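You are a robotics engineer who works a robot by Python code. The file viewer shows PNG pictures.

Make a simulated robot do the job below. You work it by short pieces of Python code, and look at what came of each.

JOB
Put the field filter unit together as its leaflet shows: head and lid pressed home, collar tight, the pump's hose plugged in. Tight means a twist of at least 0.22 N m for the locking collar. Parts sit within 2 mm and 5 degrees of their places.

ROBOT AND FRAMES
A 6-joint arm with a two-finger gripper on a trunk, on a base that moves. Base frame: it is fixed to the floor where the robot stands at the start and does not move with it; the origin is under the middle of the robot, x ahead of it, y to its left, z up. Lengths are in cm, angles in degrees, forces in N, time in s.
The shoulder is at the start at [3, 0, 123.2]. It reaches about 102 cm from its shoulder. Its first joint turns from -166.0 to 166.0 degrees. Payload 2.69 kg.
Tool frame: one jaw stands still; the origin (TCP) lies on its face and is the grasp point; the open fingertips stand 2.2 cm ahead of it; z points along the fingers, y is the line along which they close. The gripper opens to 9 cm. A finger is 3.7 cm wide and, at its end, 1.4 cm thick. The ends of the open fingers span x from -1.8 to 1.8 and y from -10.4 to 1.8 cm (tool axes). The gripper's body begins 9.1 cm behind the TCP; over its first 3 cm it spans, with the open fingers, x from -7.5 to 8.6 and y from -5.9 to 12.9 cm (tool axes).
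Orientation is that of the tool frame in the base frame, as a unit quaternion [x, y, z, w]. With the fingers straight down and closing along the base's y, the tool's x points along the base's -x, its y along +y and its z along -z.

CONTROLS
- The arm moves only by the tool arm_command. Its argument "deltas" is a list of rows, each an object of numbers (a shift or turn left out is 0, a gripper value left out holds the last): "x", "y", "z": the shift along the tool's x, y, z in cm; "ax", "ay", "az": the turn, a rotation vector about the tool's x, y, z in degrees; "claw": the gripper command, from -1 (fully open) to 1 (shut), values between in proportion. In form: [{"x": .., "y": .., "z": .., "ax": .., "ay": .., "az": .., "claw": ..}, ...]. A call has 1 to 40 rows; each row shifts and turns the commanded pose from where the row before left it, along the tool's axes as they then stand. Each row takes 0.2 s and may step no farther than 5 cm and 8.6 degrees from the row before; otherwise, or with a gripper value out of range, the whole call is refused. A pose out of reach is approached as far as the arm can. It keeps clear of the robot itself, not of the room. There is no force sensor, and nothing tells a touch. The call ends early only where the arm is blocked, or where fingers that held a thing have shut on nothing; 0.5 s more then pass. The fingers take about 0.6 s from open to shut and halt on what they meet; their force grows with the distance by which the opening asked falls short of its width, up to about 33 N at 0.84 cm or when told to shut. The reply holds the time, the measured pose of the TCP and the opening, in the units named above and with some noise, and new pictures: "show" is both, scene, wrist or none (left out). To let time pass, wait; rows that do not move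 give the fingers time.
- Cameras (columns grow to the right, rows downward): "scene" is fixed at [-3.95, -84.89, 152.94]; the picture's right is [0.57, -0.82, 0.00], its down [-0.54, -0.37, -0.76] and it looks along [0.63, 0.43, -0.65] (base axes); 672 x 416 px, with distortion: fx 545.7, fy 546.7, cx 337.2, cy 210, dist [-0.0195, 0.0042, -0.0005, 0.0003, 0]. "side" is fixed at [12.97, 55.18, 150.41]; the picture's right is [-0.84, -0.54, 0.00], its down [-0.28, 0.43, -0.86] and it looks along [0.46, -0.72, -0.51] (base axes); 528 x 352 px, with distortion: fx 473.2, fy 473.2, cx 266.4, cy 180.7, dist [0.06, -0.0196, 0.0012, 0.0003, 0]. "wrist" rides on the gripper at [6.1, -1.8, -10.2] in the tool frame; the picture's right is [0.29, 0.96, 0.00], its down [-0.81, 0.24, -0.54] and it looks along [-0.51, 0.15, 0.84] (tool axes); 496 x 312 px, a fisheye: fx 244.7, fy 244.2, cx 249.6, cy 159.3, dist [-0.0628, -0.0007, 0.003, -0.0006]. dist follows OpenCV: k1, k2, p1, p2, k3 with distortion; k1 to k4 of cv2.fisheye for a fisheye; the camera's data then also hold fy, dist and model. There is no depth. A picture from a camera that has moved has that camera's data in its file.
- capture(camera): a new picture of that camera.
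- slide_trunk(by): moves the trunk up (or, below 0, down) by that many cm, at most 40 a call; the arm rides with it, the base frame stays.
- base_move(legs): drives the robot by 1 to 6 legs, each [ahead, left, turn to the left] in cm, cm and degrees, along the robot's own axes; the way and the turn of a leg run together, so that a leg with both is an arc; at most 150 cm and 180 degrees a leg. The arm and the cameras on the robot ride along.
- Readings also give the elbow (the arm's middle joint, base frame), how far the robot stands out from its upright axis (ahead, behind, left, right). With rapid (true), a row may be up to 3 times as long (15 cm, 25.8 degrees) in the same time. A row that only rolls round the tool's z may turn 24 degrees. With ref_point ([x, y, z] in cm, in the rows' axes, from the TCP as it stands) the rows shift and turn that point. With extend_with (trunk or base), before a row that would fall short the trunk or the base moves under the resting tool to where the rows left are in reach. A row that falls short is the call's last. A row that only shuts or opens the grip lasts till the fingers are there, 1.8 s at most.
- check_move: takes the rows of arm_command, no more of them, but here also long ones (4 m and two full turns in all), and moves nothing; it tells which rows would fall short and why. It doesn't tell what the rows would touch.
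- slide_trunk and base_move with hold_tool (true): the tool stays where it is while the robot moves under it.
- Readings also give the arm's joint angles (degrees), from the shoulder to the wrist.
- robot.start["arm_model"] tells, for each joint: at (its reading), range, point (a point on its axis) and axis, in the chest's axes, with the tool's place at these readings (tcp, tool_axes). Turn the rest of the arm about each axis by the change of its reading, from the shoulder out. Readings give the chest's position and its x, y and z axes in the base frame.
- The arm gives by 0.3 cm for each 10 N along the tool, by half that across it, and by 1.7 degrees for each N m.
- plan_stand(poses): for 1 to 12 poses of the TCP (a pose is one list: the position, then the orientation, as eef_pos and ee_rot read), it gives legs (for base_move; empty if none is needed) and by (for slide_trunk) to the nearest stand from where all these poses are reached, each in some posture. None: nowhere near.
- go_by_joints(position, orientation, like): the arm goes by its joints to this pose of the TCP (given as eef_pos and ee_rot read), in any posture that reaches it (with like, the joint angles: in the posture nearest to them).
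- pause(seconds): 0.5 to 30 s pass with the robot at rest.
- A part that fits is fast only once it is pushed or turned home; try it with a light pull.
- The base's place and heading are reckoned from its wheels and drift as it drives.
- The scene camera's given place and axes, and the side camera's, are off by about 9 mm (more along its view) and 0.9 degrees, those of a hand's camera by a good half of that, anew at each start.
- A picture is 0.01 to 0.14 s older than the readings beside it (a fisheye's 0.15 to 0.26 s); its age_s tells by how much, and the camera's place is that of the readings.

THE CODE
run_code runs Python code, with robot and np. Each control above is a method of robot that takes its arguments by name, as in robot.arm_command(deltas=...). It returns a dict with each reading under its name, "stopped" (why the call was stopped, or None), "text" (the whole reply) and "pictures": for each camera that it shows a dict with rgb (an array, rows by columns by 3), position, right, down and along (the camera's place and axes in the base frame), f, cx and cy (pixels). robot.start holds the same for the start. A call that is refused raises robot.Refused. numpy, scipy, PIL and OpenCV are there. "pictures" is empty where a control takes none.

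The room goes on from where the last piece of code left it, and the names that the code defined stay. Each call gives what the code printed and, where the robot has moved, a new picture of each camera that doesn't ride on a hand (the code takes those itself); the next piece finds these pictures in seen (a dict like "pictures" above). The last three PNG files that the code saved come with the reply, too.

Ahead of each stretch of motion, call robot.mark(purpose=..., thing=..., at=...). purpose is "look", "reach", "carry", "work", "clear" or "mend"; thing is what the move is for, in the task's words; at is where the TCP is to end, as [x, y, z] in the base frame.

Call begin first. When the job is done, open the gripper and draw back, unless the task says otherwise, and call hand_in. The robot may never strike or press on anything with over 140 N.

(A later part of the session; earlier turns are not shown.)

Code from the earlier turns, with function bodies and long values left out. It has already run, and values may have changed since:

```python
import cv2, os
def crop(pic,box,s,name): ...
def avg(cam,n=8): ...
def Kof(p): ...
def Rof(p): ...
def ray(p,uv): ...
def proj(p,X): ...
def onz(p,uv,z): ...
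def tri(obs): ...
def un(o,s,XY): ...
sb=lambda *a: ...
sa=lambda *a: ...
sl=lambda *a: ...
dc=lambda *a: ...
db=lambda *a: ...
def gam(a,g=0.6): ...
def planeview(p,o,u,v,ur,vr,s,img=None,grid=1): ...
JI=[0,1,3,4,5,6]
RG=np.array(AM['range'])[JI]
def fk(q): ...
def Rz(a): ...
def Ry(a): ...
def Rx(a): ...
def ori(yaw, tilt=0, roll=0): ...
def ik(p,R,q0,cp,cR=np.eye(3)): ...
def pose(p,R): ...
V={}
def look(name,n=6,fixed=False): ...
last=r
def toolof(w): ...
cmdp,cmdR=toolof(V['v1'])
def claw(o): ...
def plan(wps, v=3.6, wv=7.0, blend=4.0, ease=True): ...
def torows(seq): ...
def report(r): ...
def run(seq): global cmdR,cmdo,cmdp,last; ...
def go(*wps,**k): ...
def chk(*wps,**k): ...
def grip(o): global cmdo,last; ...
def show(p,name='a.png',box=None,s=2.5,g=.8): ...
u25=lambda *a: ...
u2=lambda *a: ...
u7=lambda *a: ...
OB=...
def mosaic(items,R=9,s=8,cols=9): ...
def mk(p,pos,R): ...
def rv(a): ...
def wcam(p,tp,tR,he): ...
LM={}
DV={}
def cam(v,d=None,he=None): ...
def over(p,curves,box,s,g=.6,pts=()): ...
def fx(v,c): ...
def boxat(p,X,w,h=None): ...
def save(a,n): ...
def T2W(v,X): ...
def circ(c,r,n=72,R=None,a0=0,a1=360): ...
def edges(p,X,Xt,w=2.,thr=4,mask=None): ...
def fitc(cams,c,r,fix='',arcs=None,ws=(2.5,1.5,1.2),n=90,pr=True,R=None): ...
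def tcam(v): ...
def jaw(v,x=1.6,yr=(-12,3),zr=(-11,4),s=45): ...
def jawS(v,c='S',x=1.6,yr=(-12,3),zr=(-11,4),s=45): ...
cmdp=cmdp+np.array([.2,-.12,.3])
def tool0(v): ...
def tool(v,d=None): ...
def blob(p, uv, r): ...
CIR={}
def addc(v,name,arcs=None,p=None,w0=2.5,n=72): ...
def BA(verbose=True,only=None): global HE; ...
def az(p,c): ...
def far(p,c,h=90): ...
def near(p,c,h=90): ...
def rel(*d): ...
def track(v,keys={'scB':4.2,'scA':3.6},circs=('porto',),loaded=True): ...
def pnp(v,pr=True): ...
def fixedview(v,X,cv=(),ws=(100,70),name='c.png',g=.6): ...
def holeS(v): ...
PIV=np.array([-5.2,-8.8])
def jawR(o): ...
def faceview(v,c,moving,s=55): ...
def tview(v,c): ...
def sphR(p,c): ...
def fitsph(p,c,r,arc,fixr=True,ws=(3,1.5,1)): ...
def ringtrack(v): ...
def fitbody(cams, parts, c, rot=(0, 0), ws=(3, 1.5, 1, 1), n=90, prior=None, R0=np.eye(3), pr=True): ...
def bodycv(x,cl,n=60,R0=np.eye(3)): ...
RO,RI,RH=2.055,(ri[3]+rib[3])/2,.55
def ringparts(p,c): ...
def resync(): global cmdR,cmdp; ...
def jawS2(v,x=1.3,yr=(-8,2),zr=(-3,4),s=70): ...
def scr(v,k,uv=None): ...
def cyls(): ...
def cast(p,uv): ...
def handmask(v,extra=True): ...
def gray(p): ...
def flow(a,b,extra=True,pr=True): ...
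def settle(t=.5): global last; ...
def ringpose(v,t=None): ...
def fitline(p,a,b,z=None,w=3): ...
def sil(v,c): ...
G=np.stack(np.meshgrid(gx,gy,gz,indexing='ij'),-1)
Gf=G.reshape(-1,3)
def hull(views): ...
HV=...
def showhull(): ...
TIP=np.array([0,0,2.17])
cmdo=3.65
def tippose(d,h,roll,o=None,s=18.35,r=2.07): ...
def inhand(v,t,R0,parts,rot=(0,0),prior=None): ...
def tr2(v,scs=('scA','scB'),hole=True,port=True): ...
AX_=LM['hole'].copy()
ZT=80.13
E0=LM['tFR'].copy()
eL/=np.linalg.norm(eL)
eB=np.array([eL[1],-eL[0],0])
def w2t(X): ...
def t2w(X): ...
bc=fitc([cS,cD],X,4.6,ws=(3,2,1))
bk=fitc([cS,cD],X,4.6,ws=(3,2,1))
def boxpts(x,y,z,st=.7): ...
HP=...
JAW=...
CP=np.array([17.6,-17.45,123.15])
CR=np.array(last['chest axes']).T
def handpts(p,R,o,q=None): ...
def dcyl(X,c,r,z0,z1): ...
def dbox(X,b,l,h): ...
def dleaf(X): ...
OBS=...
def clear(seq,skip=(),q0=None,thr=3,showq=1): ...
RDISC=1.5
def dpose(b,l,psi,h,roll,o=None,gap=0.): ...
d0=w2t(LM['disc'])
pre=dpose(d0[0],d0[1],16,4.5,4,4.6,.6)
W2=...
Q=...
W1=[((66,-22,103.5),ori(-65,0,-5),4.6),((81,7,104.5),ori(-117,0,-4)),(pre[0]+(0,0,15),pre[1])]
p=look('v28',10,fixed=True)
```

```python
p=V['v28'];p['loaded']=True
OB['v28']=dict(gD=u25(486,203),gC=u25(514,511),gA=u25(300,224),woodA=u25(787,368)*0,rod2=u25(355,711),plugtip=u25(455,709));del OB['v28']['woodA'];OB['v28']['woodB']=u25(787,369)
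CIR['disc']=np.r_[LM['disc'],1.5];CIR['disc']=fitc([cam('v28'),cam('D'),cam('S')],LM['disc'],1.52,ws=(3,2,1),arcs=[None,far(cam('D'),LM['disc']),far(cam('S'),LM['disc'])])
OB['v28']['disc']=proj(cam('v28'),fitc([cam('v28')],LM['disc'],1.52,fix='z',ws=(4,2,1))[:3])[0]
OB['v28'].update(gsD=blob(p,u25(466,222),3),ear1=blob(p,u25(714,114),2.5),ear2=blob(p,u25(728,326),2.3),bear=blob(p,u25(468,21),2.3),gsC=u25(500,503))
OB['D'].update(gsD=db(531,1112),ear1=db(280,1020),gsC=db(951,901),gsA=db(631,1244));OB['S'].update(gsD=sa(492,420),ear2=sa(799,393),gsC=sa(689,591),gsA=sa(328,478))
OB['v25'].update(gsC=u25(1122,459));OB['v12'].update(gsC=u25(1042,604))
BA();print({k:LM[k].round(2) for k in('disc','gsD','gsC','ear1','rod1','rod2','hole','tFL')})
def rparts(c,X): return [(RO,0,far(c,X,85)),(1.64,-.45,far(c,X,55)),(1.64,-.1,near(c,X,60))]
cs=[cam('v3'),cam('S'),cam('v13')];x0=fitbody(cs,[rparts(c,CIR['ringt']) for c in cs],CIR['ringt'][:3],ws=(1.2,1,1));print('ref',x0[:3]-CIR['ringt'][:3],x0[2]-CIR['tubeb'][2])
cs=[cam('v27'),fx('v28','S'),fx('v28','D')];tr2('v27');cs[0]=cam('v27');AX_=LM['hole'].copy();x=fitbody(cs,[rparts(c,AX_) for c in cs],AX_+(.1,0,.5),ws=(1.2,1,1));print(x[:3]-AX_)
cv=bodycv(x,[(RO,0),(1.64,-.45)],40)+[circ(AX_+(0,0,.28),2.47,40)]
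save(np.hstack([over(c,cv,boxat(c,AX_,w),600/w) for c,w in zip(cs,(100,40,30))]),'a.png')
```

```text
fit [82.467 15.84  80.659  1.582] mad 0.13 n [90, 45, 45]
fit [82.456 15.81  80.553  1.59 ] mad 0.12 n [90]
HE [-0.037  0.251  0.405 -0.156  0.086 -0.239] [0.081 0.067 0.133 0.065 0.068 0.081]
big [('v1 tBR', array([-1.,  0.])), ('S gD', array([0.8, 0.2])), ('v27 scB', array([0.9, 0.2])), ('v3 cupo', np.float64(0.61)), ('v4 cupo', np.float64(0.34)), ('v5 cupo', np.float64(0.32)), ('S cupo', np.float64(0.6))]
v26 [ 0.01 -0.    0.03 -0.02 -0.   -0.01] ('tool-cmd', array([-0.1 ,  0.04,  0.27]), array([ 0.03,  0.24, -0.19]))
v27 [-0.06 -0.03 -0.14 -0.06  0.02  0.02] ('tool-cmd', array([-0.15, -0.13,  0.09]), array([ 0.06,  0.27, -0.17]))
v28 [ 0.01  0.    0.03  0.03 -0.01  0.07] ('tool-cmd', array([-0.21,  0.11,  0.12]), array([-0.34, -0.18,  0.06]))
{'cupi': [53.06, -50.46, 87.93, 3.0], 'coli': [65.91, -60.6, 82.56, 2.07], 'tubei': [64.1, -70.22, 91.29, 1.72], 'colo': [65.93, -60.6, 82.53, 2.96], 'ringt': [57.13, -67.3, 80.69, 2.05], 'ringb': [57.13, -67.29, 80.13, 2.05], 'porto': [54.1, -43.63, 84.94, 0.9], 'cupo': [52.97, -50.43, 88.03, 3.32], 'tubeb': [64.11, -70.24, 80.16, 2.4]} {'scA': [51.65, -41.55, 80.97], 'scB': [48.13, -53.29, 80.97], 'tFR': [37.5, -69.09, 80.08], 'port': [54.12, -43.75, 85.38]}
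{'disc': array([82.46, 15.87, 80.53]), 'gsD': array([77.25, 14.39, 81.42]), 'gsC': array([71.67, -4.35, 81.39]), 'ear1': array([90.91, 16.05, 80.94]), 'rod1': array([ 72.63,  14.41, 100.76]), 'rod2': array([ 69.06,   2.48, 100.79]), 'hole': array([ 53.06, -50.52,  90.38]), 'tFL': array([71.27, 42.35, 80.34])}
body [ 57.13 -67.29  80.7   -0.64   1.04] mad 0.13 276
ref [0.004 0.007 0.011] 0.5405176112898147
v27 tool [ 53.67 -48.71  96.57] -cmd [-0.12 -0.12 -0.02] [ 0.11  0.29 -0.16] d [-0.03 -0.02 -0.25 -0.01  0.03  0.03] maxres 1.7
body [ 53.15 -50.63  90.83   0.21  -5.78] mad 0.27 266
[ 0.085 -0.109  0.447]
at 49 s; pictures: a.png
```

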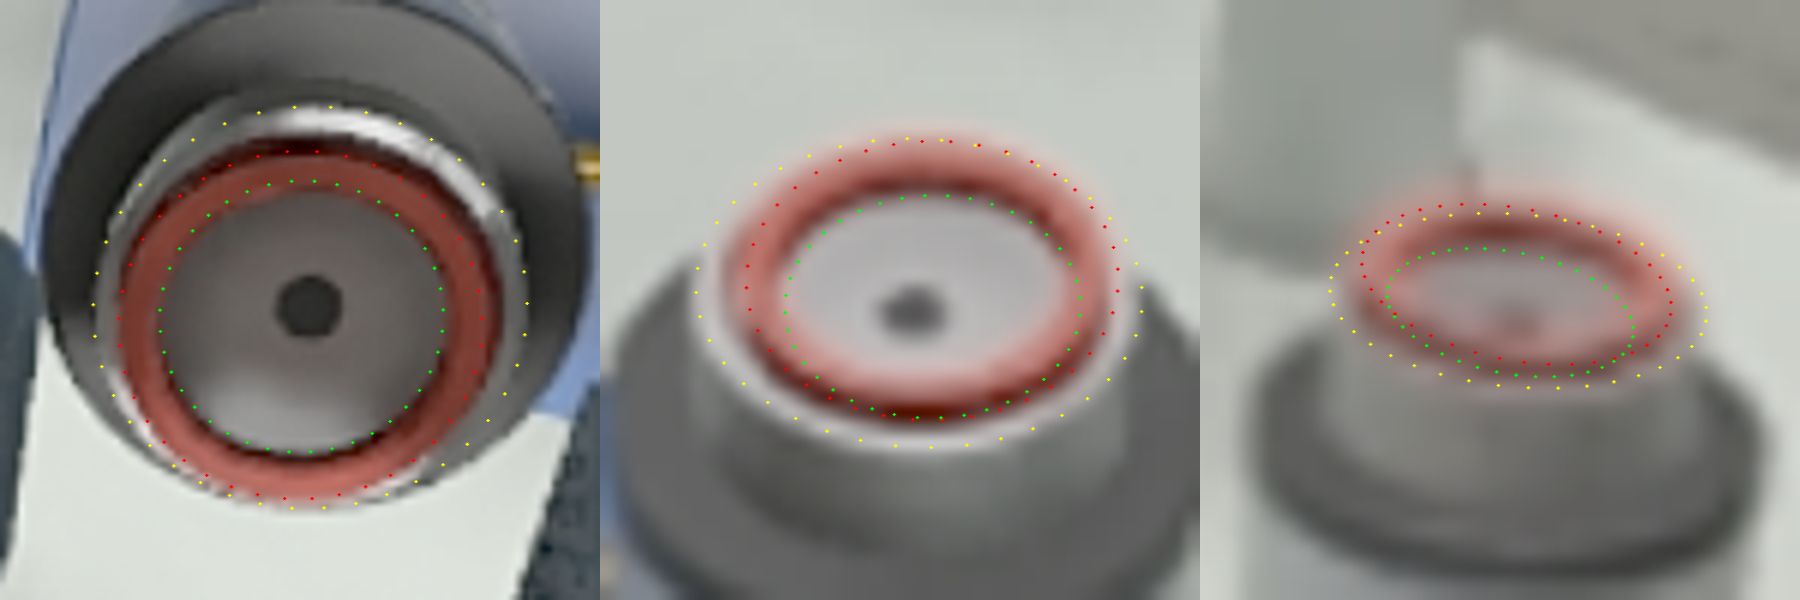

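```python
def red(p):
    q=dict(p);a=p['f32'];m=(a[...,0]-a[...,1])/(a[...,0]+15);q['f32']=np.repeat((np.clip(m,0,.3)*600)[...,None],3,2);return q
def ringmask(p,x,box,ss=4,H=.5,rim=None):
    # fraction of pixel covered by the ring
    us=(np.arange(box[0]*ss,box[2]*ss)+.5)/ss-.5;vs=(np.arange(box[1]*ss,box[3]*ss)+.5)/ss-.5;key=(id(p),box)
    if key not in RC: U,Vv=np.meshgrid(us,vs);RC[key]=ray(p,np.c_[U.ravel(),Vv.ravel()])
    d=RC[key];R=rv([x[3],x[4],0]);o=R.T@(p['position']-x[:3]);dd=d@R;m=np.zeros(len(d))
    for z,ri_ in((0,1.72),(-.1,1.64),(-.25,1.64),(-.38,1.64),(-H,1.64)):
        r=np.linalg.norm(o[:2]+dd[:,:2]*((z-o[2])/dd[:,2])[:,None],axis=1);m=np.maximum(m,np.clip(np.minimum(r-ri_,2.03-r)/.04+.5,0,1))
    return cv2.resize(m.reshape(len(vs),len(us)),None,fx=1/ss,fy=1/ss,interpolation=cv2.INTER_AREA)
RC={}
cs=[red(c) for c in(cam('v3'),cam('S'),cam('v13'))];x0=fitbody(cs,[rparts(c,CIR['ringt']) for c in cs],CIR['ringt'][:3],ws=(1.2,1,1));print('ref',x0[:3]-CIR['ringt'][:3],x0[2]-CIR['tubeb'][2])
cs=[red(c) for c in(cam('v27'),fx('v28','S'),fx('v28','D'),fx('v27','D'))];x=fitbody(cs,[rparts(c,AX_) for c in cs],AX_+(.1,0,.5),ws=(1.5,1.2,1));print(x[:3]-AX_)
ims=[]
for z in(.28,.5):
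  row=[]
  for c in(cam('v27'),fx('v28','S'),fx('v27','D')):
    a=planeview(c,AX_+(0,0,z),[0,-1,0],[-1,0,0],(-3,3),(-3,3),80,gam(c['rgb'],.6 if c['model']=='fisheye' else 1),grid=0)
    for r in((2.47,) if z<.4 else (2.05,1.65)): cv2.circle(a,(240,240),int(r*80),(255,255,0),1)
    row.append(a)
  ims.append(np.hstack(row))
save(np.vstack(ims),'a.png')
```

```text
body [ 57.11 -67.28  80.85  -0.96   2.24] mad 0.24 292
ref [-0.022  0.015  0.166] 0.6958202267297082
body [ 53.17 -50.57  91.11  -0.67   0.51] mad 0.36 345
[ 0.111 -0.054  0.733]
at 49 s; pictures: a.png
```

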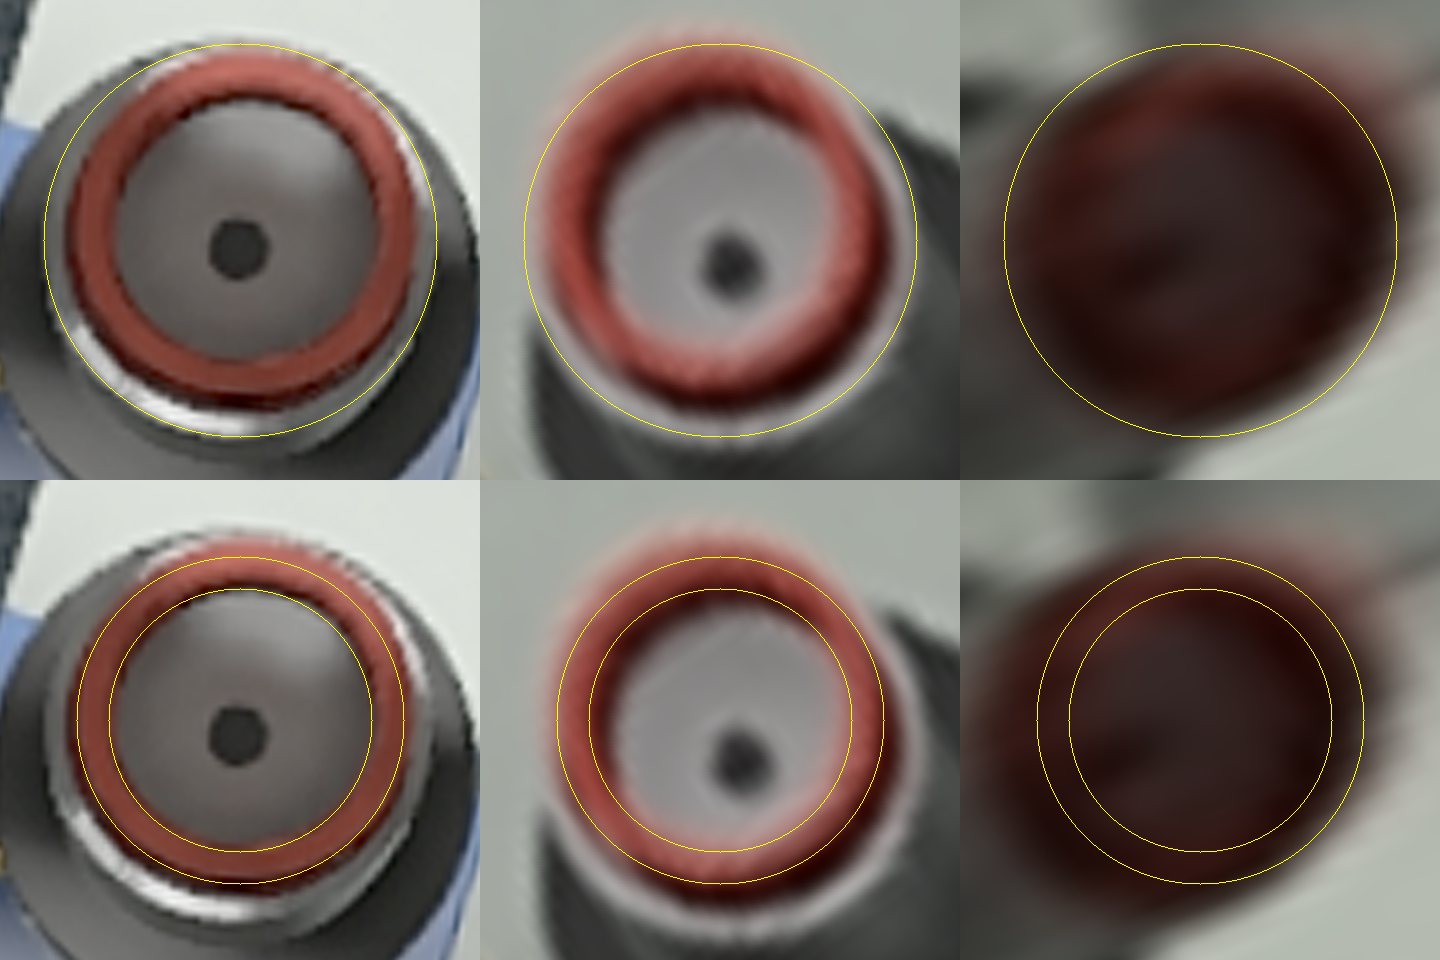

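```python
r=robot.slide_trunk(by=-15);last=r;print(r['text']);cmdp=cmdp+(0,0,-15);CP[2]-=15;report(r)
settle();p=look('v29',10,fixed=True);show(p,'a.png');fixedview('v29',LM['disc']+(0,0,10),ws=(170,200))
```

```text
time_s: 51.3
eef_pos: [83.95, 14.94, 86.87]
ee_rot: [0.877, 0.478, 0.016, 0.034]
opening: 4.56
joint angles: [-27.6, 56.6, 0.0, 65.1, -4.6, 56.3, 153.3]
elbow: [52.23, -0.13, 127.53]
trunk travel left (down, up): [-15.1, 38.9]
robot x, y, heading: [17.28, -17.51, 0.4]
stands out: [77.7, 27.0, 40.5, 27.0]
chest position: [17.7, -16.88, 108.19]
chest axes: [[1.0, 0.0064, -0.0037], [-0.0064, 1.0, -0.0017], [0.0037, 0.0017, 1.0]]
t 51.3 cmd [84.19 14.81 86.79] eef-cmd [-0.24  0.13  0.08] cam-cmd [-0.16  0.15  0.2 ] rot [-0.38 -0.12  0.03] [-0.33 -0.16 -0.05] open 4.56 q [-27.6, 56.6, 0.0, 65.1, -4.6, 56.3, 153.3] chest [17.7, -16.88, 108.19]  
t 51.9 cmd [84.19 14.81 86.79] eef-cmd [-0.2   0.03  0.19] cam-cmd [-0.28  0.11  0.19] rot [-0.38 -0.12  0.03] [-0.37 -0.06 -0.01] open 4.56 q [-27.6, 56.6, 0.0, 65.1, -4.6, 56.2, 153.3] chest [17.71, -16.88, 108.18]  
Traceback (most recent call last):
  File "code59", line 3, in <module>
    settle();p=look('v29',10,fixed=True);show(p,'a.png');fixedview('v29',LM['disc']+(0,0,10),ws=(170,200))
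                                                         ~~~~~~~~~^^^^^^^^^^^^^^^^^^^^^^^^^^^^^^^^^^^^^^^^
  File "code22", line 20, in fixedview
    def fixedview(v,X,cv=(),ws=(100,70),name='c.png',g=.6): save(np.hstack([over(fx(v,c),cv,boxat(fx(v,c),X,w),700/w,g) for c,w in zip('SD',ws)]),name)
                                                                 ~~~~~~~~~^^^^^^^^^^^^^^^^^^^^^^^^^^^^^^^^^^^^^^^^^^^^^^^^^^^^^^^^^^^^^^^^^^^^^^^
ValueError: all the input array dimensions except for the concatenation axis must match exactly, but along dimension 0, the array at index 0 has size 699 and the array at index 1 has size 700
at 52 s; pictures: scene, side, a.png
```

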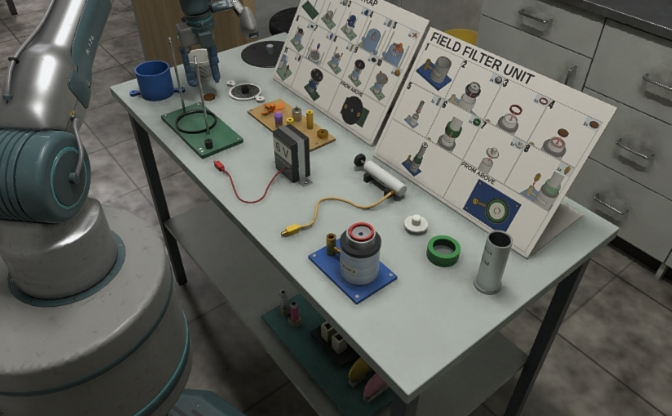

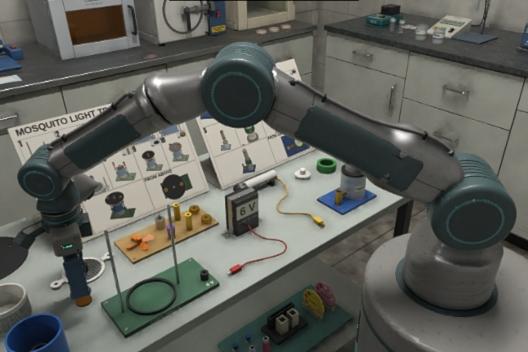

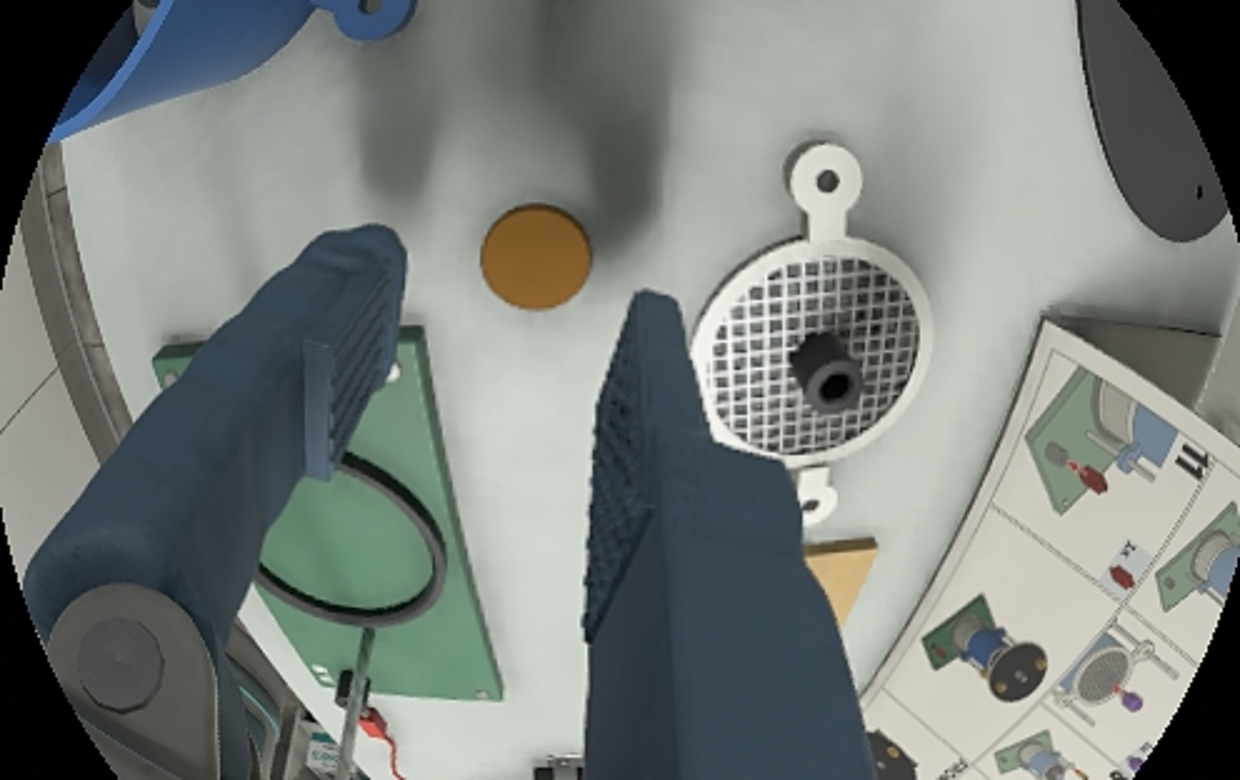

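```python
def fixedview(v,X,cv=(),ws=(100,70),name='c.png',g=.6): save(np.hstack([cv2.resize(over(fx(v,c),cv,boxat(fx(v,c),X,w),700/w,g),(700,700)) for c,w in zip('SD',ws)]),name)
p=V['v29'];p['loaded']=True
OB['v29']=dict(gC=u25(501,700),gsC=u25(482,694),ear1=blob(p,u25(827,181),4.4),woodB=u25(877,547),hub=blob(p,u25(835,386),5.5),ml=u25(1042,318))
OB['v28'].update(hub=blob(V['v28'],u25(727,233),3),ml=u25(888,203));OB['D']['ml']=db(292,862)
for v in ('v28','D','S'): OB[v].pop('disc')
CIR['discb']=CIR['disc']-(0,0,.4,0)
vs=('v28','v29','D','S');cs=[cam(v) for v in vs];d0=CIR['disc']
for v,c in zip(vs,cs): addc(v,'disc',far(c,d0,100),w0=2.5);addc(v,'discb',near(c,d0,80),w0=2.5)
BA();print(CIR['disc'],CIR['discb'],{k:LM[k].round(2) for k in('gsD','gsC','ear1','rod1','ml','tFL')})
c=cam('v29');dt=fitc([c],CIR['disc'][:3],CIR['disc'][3],fix='z',arcs=[far(c,d0,100)]);db_=fitc([c],dt[:3]-(0,0,.3),dt[3],fix='xyr',arcs=[near(c,d0,60)])
save(over(c,[circ(dt[:3],dt[3],40),circ(db_[:3],db_[3],40)],boxat(c,dt[:3],60),14,.8),'b.png')
save(np.hstack([planeview(cam(v),E0,eL,eB,(85,108),(-4,26),28,grid=2) for v in('v28','v29')]),'a.png')
tp,tR=tool('v29');print(tp+tR@TIP,tR.T@(dt[:3]-tp),w2t(dt[:3]))
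hp=handpts(tp,tR,4.56);fixedview('v29',dt[:3]+(0,0,12),[hp[k][::7] for k in('att','cam')],ws=(170,200))
```

```text
HE [-0.042  0.261  0.405 -0.135  0.127 -0.255] [0.08  0.066 0.133 0.065 0.066 0.08 ]
big [('v1 tBR', array([-1.1, -0. ])), ('S gD', array([0.9, 0.2])), ('v27 scB', array([0.9, 0.2])), ('v3 cupo', np.float64(0.59)), ('v4 cupo', np.float64(0.35)), ('v5 cupo', np.float64(0.32)), ('S cupo', np.float64(0.6))]
v27 [-0.06 -0.03 -0.15 -0.06  0.02  0.02] ('tool-cmd', array([-0.15, -0.13,  0.09]), array([ 0.06,  0.27, -0.17]))
v28 [ 0.   -0.    0.05  0.01  0.    0.01] ('tool-cmd', array([-0.21,  0.1 ,  0.14]), array([-0.37, -0.17,  0.  ]))
v29 [ 0.01  0.   -0.01  0.04 -0.03  0.11] ('tool-cmd', array([-0.23,  0.07,  0.17]), array([-0.33, -0.12,  0.12]))
{'cupi': [53.06, -50.46, 87.91, 3.0], 'coli': [65.89, -60.59, 82.55, 2.07], 'tubei': [64.1, -70.2, 91.28, 1.71], 'colo': [65.92, -60.59, 82.52, 2.95], 'ringt': [57.12, -67.29, 80.68, 2.05], 'ringb': [57.12, -67.28, 80.12, 2.05], 'porto': [54.09, -43.62, 84.93, 0.9], 'cupo': [52.97, -50.41, 88.02, 3.32], 'tubeb': [64.1, -70.23, 80.15, 2.4], 'disc': [82.45, 15.87, 80.6, 1.57], 'discb': [82.47, 15.87, 80.25, 1.57]} {'scA': [51.64, -41.55, 80.97], 'scB': [48.12, -53.29, 80.97], 'tFR': [37.49, -69.09, 80.08], 'port': [54.12, -43.75, 85.38]}
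[82.455 15.873 80.6    1.57 ] [82.471 15.868 80.253  1.571] {'gsD': array([77.25, 14.39, 81.42]), 'gsC': array([71.64, -4.34, 81.37]), 'ear1': array([90.94, 16.04, 80.9 ]), 'rod1': array([ 72.62,  14.41, 100.76]), 'ml': array([100.31,   8.72,  80.09]), 'tFL': array([71.27, 42.35, 80.34])}
fit [82.467 15.885 80.6    1.58 ] mad 0.07 n [50]
fit [82.467 15.885 80.344  1.58 ] mad 0.13 n [30]
[84.088 14.788 84.804] [ 0.061 -2.265  6.215] [18.385 94.318  0.47 ]
at 52 s; pictures: b.png, a.png, c.png
```

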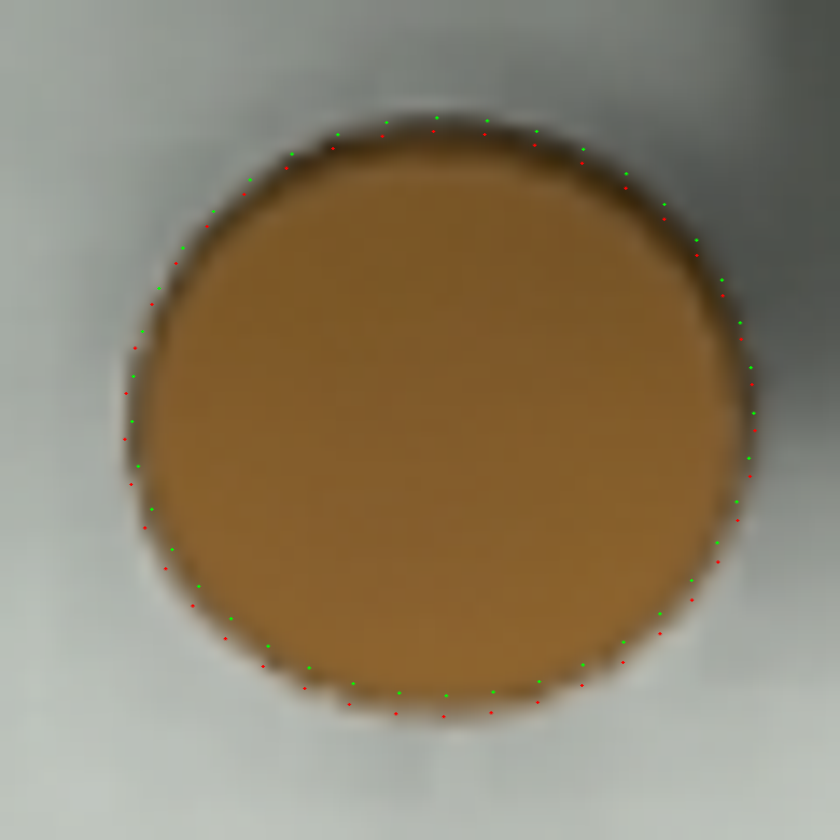

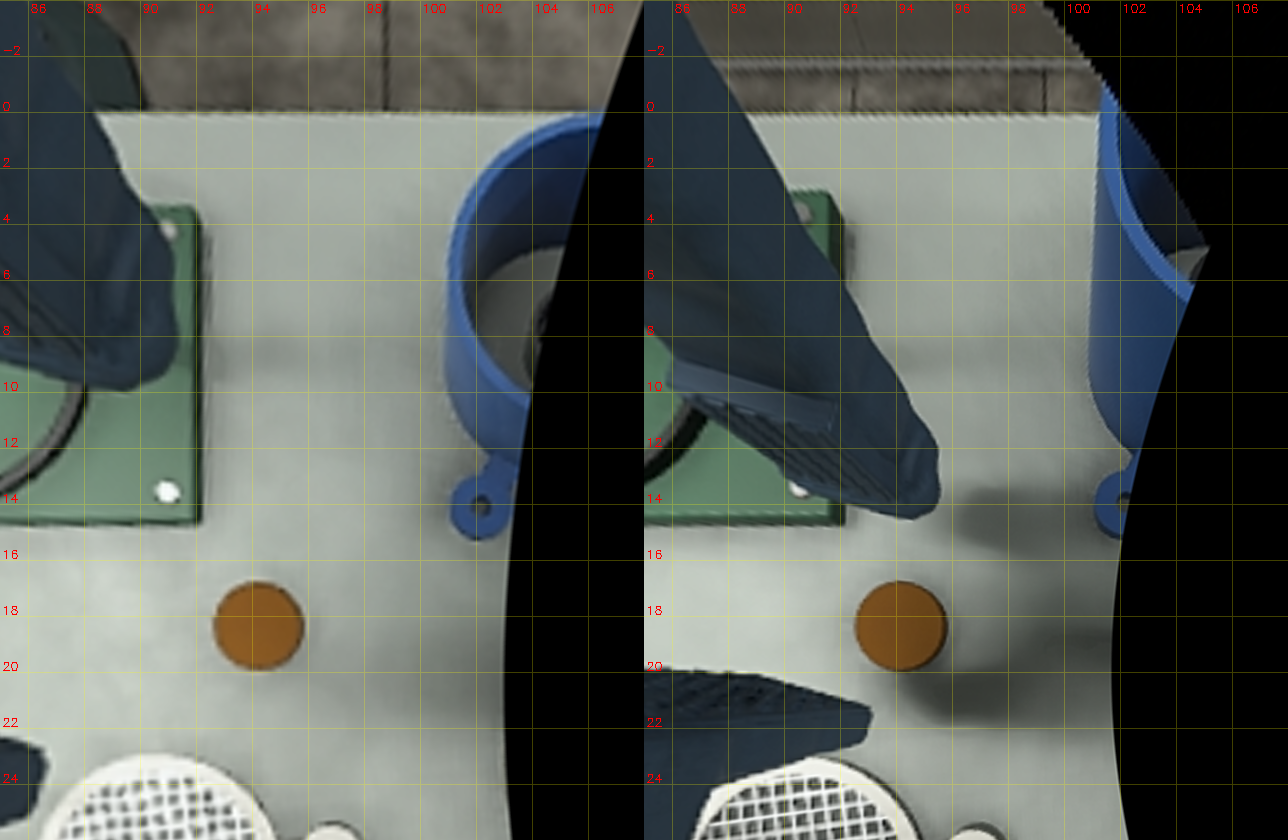

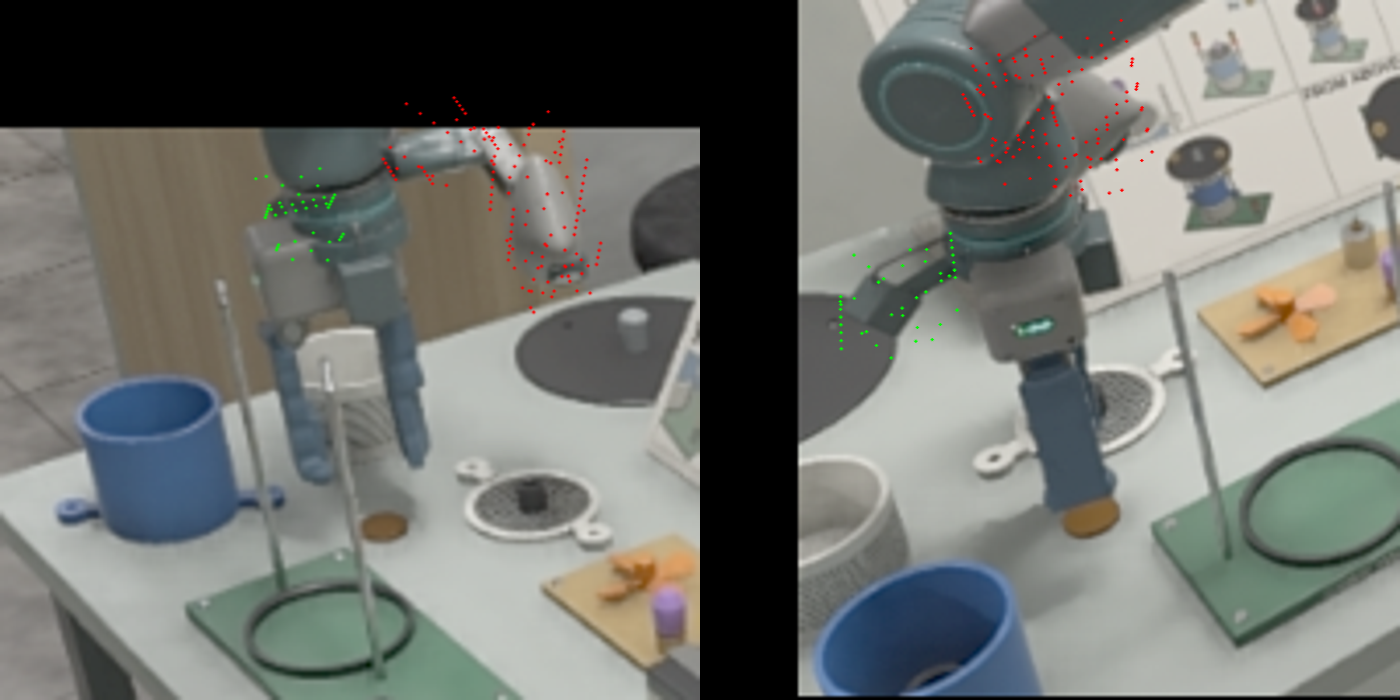

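```python
def hull(views,tol):
    miss=np.zeros(len(Gf))
    for v,c in views:
        m=sil(v,c);u=np.round(proj(fx(v,c),T2W(v,Gf))).astype(int);ok=(u[:,0]>=0)&(u[:,0]<m.shape[1])&(u[:,1]>=0)&(u[:,1]<m.shape[0])
        miss[ok]+=~m[u[ok,1],u[ok,0]]
    return (miss<=tol).reshape(G.shape[:3])
HU=hull(HV,3)&hull([('v28','D'),('v29','D')],0)&hull([('v29','S')],0);showhull()
def tpl(v,c,o,u,w,ur,vr,s=30):
    p=tview(v,c);return planeview(p,o,u,w,ur,vr,s,gam(p['rgb'],.55))
for v,c in(('v28','D'),('v29','D'),('v29','S'),('v0','S')): print(tview(v,c)['position'])
save(np.vstack([np.hstack([tpl(v,c,[0,0,0],[1,0,0],[0,0,1],(-11,11),(-24,-4)) for v,c in(('v28','D'),('v0','S'))]),np.hstack([tpl('v29','S',[-5,0,0],[0,1,0],[0,0,1],(-8,14),(-24,-4)),tpl('v29','D',[0,0,0],[1,0,0],[0,0,1],(-11,11),(-24,-4))])]),'b.png')
```

```text
[ -4.848 -78.645 -54.725]
[ -4.701 -77.591 -69.569]
[-130.974  -14.669  -67.073]
[  8.705 -38.59  -42.478]
at 52 s; pictures: a.png, b.png
```

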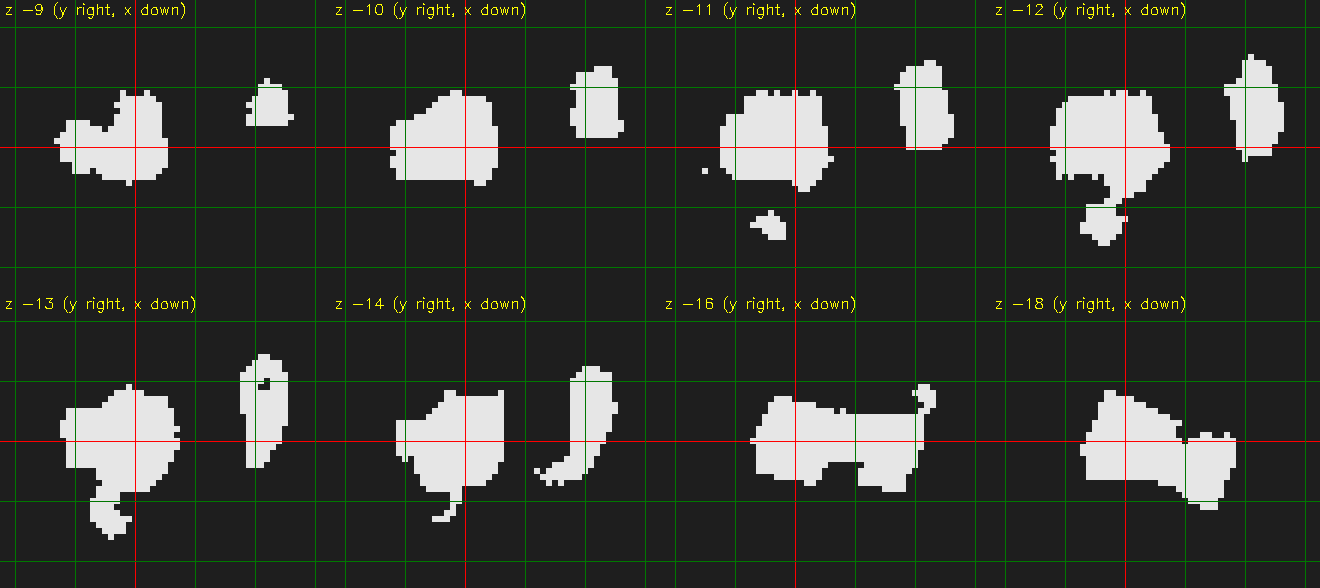

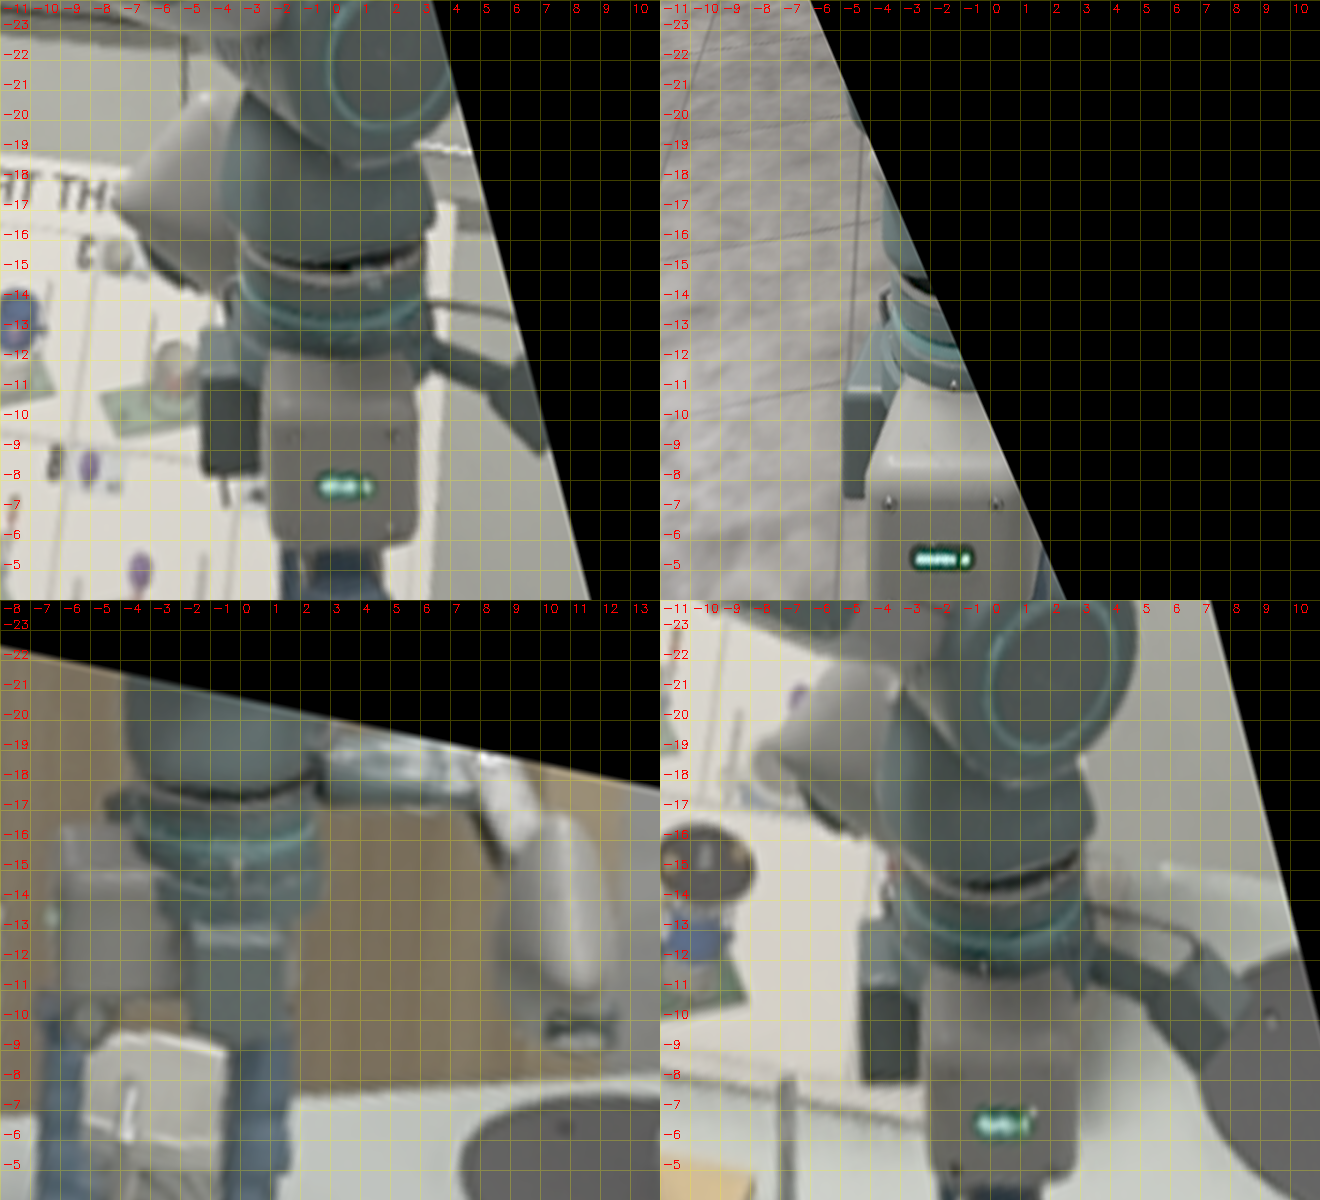

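```python
HP['body']=boxpts((-2.5,2.5),(-6,2.6),(-13.8,-9.0));HP['box']=boxpts((-4.6,-2.3),(-1.7,1.7),(-12.7,-9.1))
HP['att']=np.r_[boxpts((-8,-5),(9,12.3),(-13.5,-10)),boxpts((-6,0.5),(8.5,13),(-17,-10)),boxpts((-5.5,-2),(8.8,12.5),(-10,-8)),boxpts((-3,3),(3,10),(-19,-15.5))]
HP['cam']=np.r_[boxpts((5.2,8.7),(-3.6,-.4),(-13.6,-10.0)),boxpts((2.5,6),(-2.5,0),(-14,-11.3))]
RDISC=1.55;d0=w2t(dt[:3]);OFF=np.array([-.23,.07,.17]);ZD=80.28
def dp(b,l,psi,h,roll,o=None,gap=0.):
    p,R,o=dpose(b,l,psi,h+ZD-ZT,roll,o,gap);return (p-OFF,R,o)
tn=np.tan(np.radians(16));ll=lambda b:d0[1]+(d0[0]-b)*tn
Wa=[dp(d0[0],d0[1],16,.9,4,4.6,.5)];Wb=[dp(d0[0],d0[1],16,-.03,4,4.6,.45),dp(14,ll(14),16,-.03,4)]
clear(plan(Wa+Wb+[dp(5,ll(5),16,0,4)],v=1.5,blend=.2))
seq=plan(Wa,v=2,ease=False);s0=(cmdp,cmdR,cmdo);cmdp,cmdR,cmdo=seq[-1];seq+=plan(Wb[:1],v=.5,ease=False);cmdp,cmdR,cmdo=s0
run(seq)
robot.mark(purpose='work',thing='brown filter disc',at=list(dp(1.1,98.4,-9,0,16)[0]))
go(Wb[1],v=1.2)
settle();p=look('v30',fixed=True);show(p,'a.png');tp,tR=flow('v29','v30',extra=40)
def discpose(v,t=(0,-1.55,1.8),z=None):
    tp,tR=tool(v);c=cam(v);X=tp+tR@np.array(t);m=p['f32'];
    x=fitbody([c],[[(1.575,0,far(c,X,85)),(1.575,-.3,near(c,X,85))]],X,prior=(3,4),ws=(5,3,1.5,1),pr=False);print('disc',x[:3].round(2),'tool',(tR.T@(x[:3]-tp)).round(2),'table',w2t(x[:3]).round(2),'tip z',(tp+tR@TIP)[2].round(2));return x
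discpose('v29',(.06,-2.27,6.2));x=discpose('v30');fixedview('v30',x[:3],ws=(50,60))
```

```text
n 14 close: {'fix/grille': (1.82, 2), 'fix/table': (-0.08, 3), 'jaw/green': (1.21, 3), 'jaw/table': (0.11, 6), 'fix/green': (1.37, 6), 'jaw/blue': (1.38, 8), 'box/rod1': (1.7, 9), 'wrist/rod1': (2.04, 8), 'flange/rod1': (2.6, 8), 'fix/blue': (1.38, 13), 'att/rod1': (2.2, 13)}
  qend [-39.  53.  81.  -5.  45. 166.] min [-39.  53.  64.  -5.  45. 153.] max [-27.  61.  81.  -4.  56. 166.] maxstep [1. 1. 2. 0. 1. 1.]
t 53.1 cmd [84.25 14.81 82.24] eef-cmd [0.05 0.2  0.08] cam-cmd [-0.13  0.03  0.2 ] rot [-0.38 -0.12  0.03] [-0.41 -0.18  0.03] open 4.56 q [-27.6, 60.6, 0.0, 64.5, -4.9, 52.8, 153.6] chest [17.71, -16.87, 108.18]  
t 54.8 cmd [80.04 17.53 82.24] eef-cmd [-0.3   0.1   0.21] cam-cmd [-0.39  0.12  0.34] rot [-0.38 -0.12  0.03] [-0.41 -0.12  0.07] open 4.56 q [-31.3, 57.0, 0.0, 72.2, -5.3, 49.0, 157.9] chest [17.68, -16.86, 108.18]  
t 55.3 cmd [80.04 17.53 82.24] eef-cmd [-0.3   0.01  0.02] cam-cmd [-0.14  0.    0.22] rot [-0.38 -0.12  0.03] [-0.4  -0.17  0.07] open 4.56 q [-31.3, 57.1, 0.0, 72.0, -5.3, 49.1, 157.8] chest [17.69, -16.86, 108.18]  
v29 -> v30 n 170 mad 0.92 tool [79.5  17.61 82.46] -cmd [-0.54  0.08  0.22] [-0.78 -1.36  1.16] d [-0.32  0.07  0.1  -0.39 -1.21  1.12]
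disc [82.47 15.88 80.6 ] tool [ 0.05 -2.26  6.22] table [18.39 94.31  0.47] tip z 84.8
disc [78.38 18.45 80.63] tool [ 0.13 -1.57  1.69] table [13.73 95.59  0.5 ] tip z 80.3
at 55 s; pictures: scene, side, a.png, c.png
```

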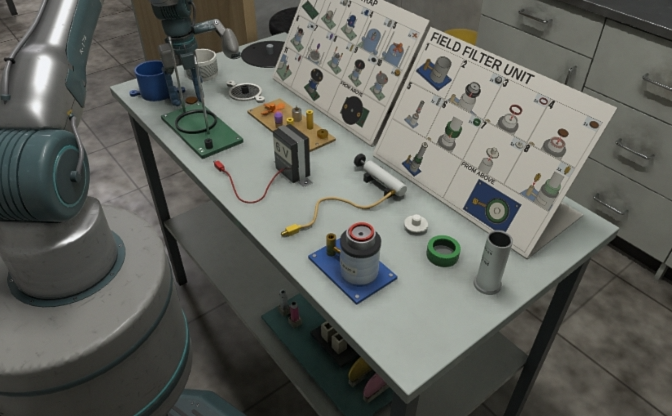

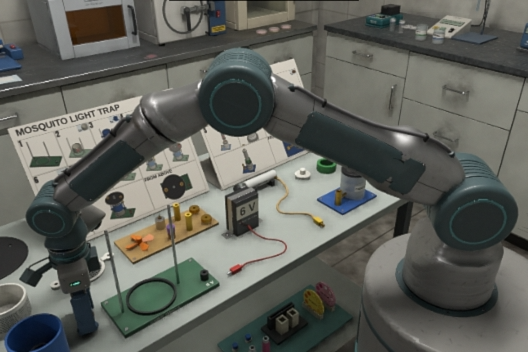

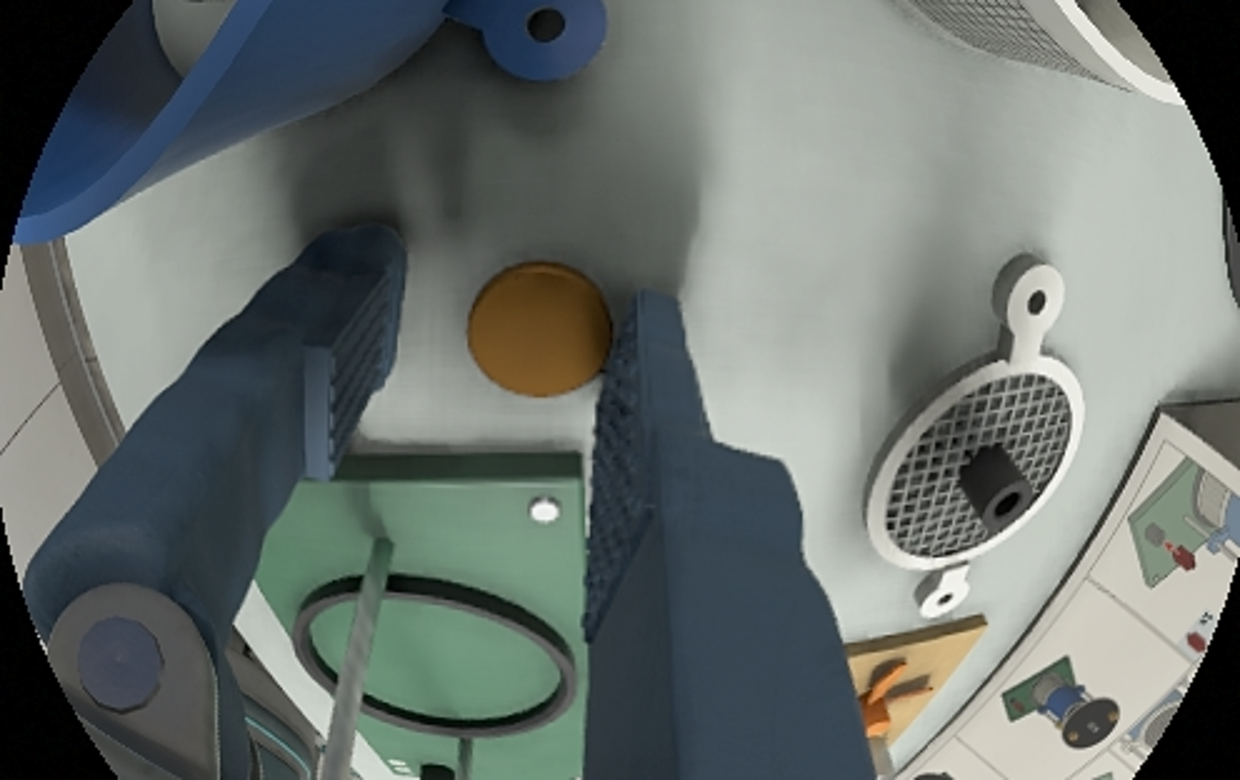

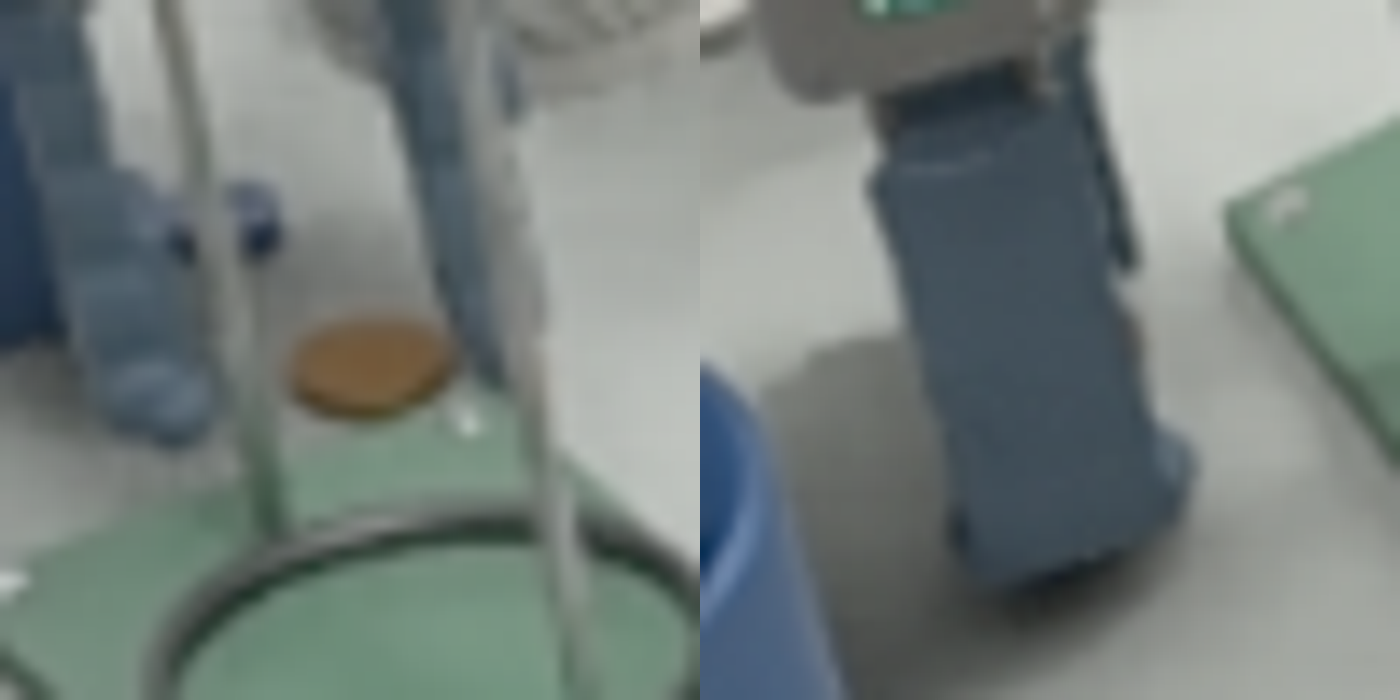

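```python
p=V['v30'];DV.pop('v30');OB['v30']=dict(gsD=blob(p,u25(544,510),5.5),ear1=blob(p,u25(1037,302),4),hub=blob(p,u25(1007,503),4),bear=blob(p,u25(546,23),7),ml=u25(1157,408))
BA();discpose('v30')
Wc=[dp(5.2,ll(5.2),16,0,4)];clear(plan(Wc,v=1.6));go(*Wc,v=1.6)
settle();p=look('v31',fixed=True);show(p,'a.png');p['loaded']=True;x=discpose('v31');fixedview('v31',x[:3]+(0,0,10),ws=(130,170))
```

```text
HE [-0.045  0.254  0.404 -0.145  0.126 -0.248] [0.079 0.066 0.133 0.064 0.065 0.079]
big [('v1 tBR', array([-1.1,  0. ])), ('S gD', array([0.9, 0.2])), ('v27 scB', array([0.9, 0.2])), ('v3 cupo', np.float64(0.59)), ('v4 cupo', np.float64(0.34)), ('v5 cupo', np.float64(0.32)), ('S cupo', np.float64(0.6))]
v28 [ 0.02 -0.02  0.04 -0.   -0.    0.01] ('tool-cmd', array([-0.2 ,  0.09,  0.13]), array([-0.37, -0.17,  0.  ]))
v29 [ 0.03 -0.01 -0.02  0.03 -0.04  0.1 ] ('tool-cmd', array([-0.21,  0.06,  0.17]), array([-0.34, -0.12,  0.11]))
v30 [-0.04  0.03  0.02  0.   -0.01  0.  ] ('tool-cmd', array([-0.26,  0.04,  0.14]), array([-0.39, -0.15,  0.05]))
{'cupi': [53.06, -50.46, 87.92, 3.0], 'coli': [65.89, -60.6, 82.55, 2.07], 'tubei': [64.1, -70.21, 91.28, 1.71], 'colo': [65.92, -60.59, 82.52, 2.95], 'ringt': [57.12, -67.29, 80.68, 2.05], 'ringb': [57.12, -67.29, 80.13, 2.05], 'porto': [54.1, -43.63, 84.94, 0.9], 'cupo': [52.97, -50.42, 88.02, 3.32], 'tubeb': [64.1, -70.24, 80.15, 2.4], 'disc': [82.47, 15.86, 80.6, 1.57], 'discb': [82.48, 15.85, 80.25, 1.57]} {'scA': [51.64, -41.55, 80.97], 'scB': [48.12, -53.29, 80.97], 'tFR': [37.5, -69.09, 80.08], 'port': [54.12, -43.75, 85.38]}
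disc [78.63 18.45 80.59] tool [ 0.13 -1.58  1.67] table [13.97 95.67  0.46] tip z 80.22
  n 8 close: {'fix/green': (1.37, 0), 'fix/table': (-0.08, 0), 'box/rod1': (1.7, 3), 'jaw/blue': (1.38, 2), 'jaw/green': (2.6, 0), 'jaw/table': (0.11, 0), 'wrist/rod1': (2.06, 2), 'flange/rod1': (2.6, 2), 'fix/blue': (1.38, 6), 'att/rod1': (2.38, 7)}
  qend [-38.  53.  80.  -5.  45. 165.] min [-38.  53.  72.  -5.  45. 158.] max [-32.  57.  80.  -5.  49. 165.] maxstep [1. 1. 2. 0. 1. 1.]
t 57.2 cmd [72.35 22.49 82.27] eef-cmd [-0.16 -0.03  0.05] cam-cmd [-0.08  0.11  0.14] rot [-0.32 -0.21  0.13] [-0.41 -0.06 -0.05] open 4.56 q [-38.5, 52.9, 0.0, 81.1, -6.0, 44.8, 165.9] chest [17.62, -16.87, 108.11]  
t 57.7 cmd [72.35 22.49 82.27] eef-cmd [-0.15 -0.05  0.04] cam-cmd [-0.07  0.08  0.13] rot [-0.38 -0.11  0.13] [-0.41  0.01 -0.04] open 4.56 q [-38.5, 52.9, 0.0, 81.1, -5.9, 44.8, 165.8] chest [17.62, -16.87, 108.11]  
disc [71.12 23.33 80.43] tool [ 0.1  -1.53  1.82] table [ 5.37 98.16  0.3 ] tip z 80.19
at 58 s; pictures: scene, side, a.png, c.png
```

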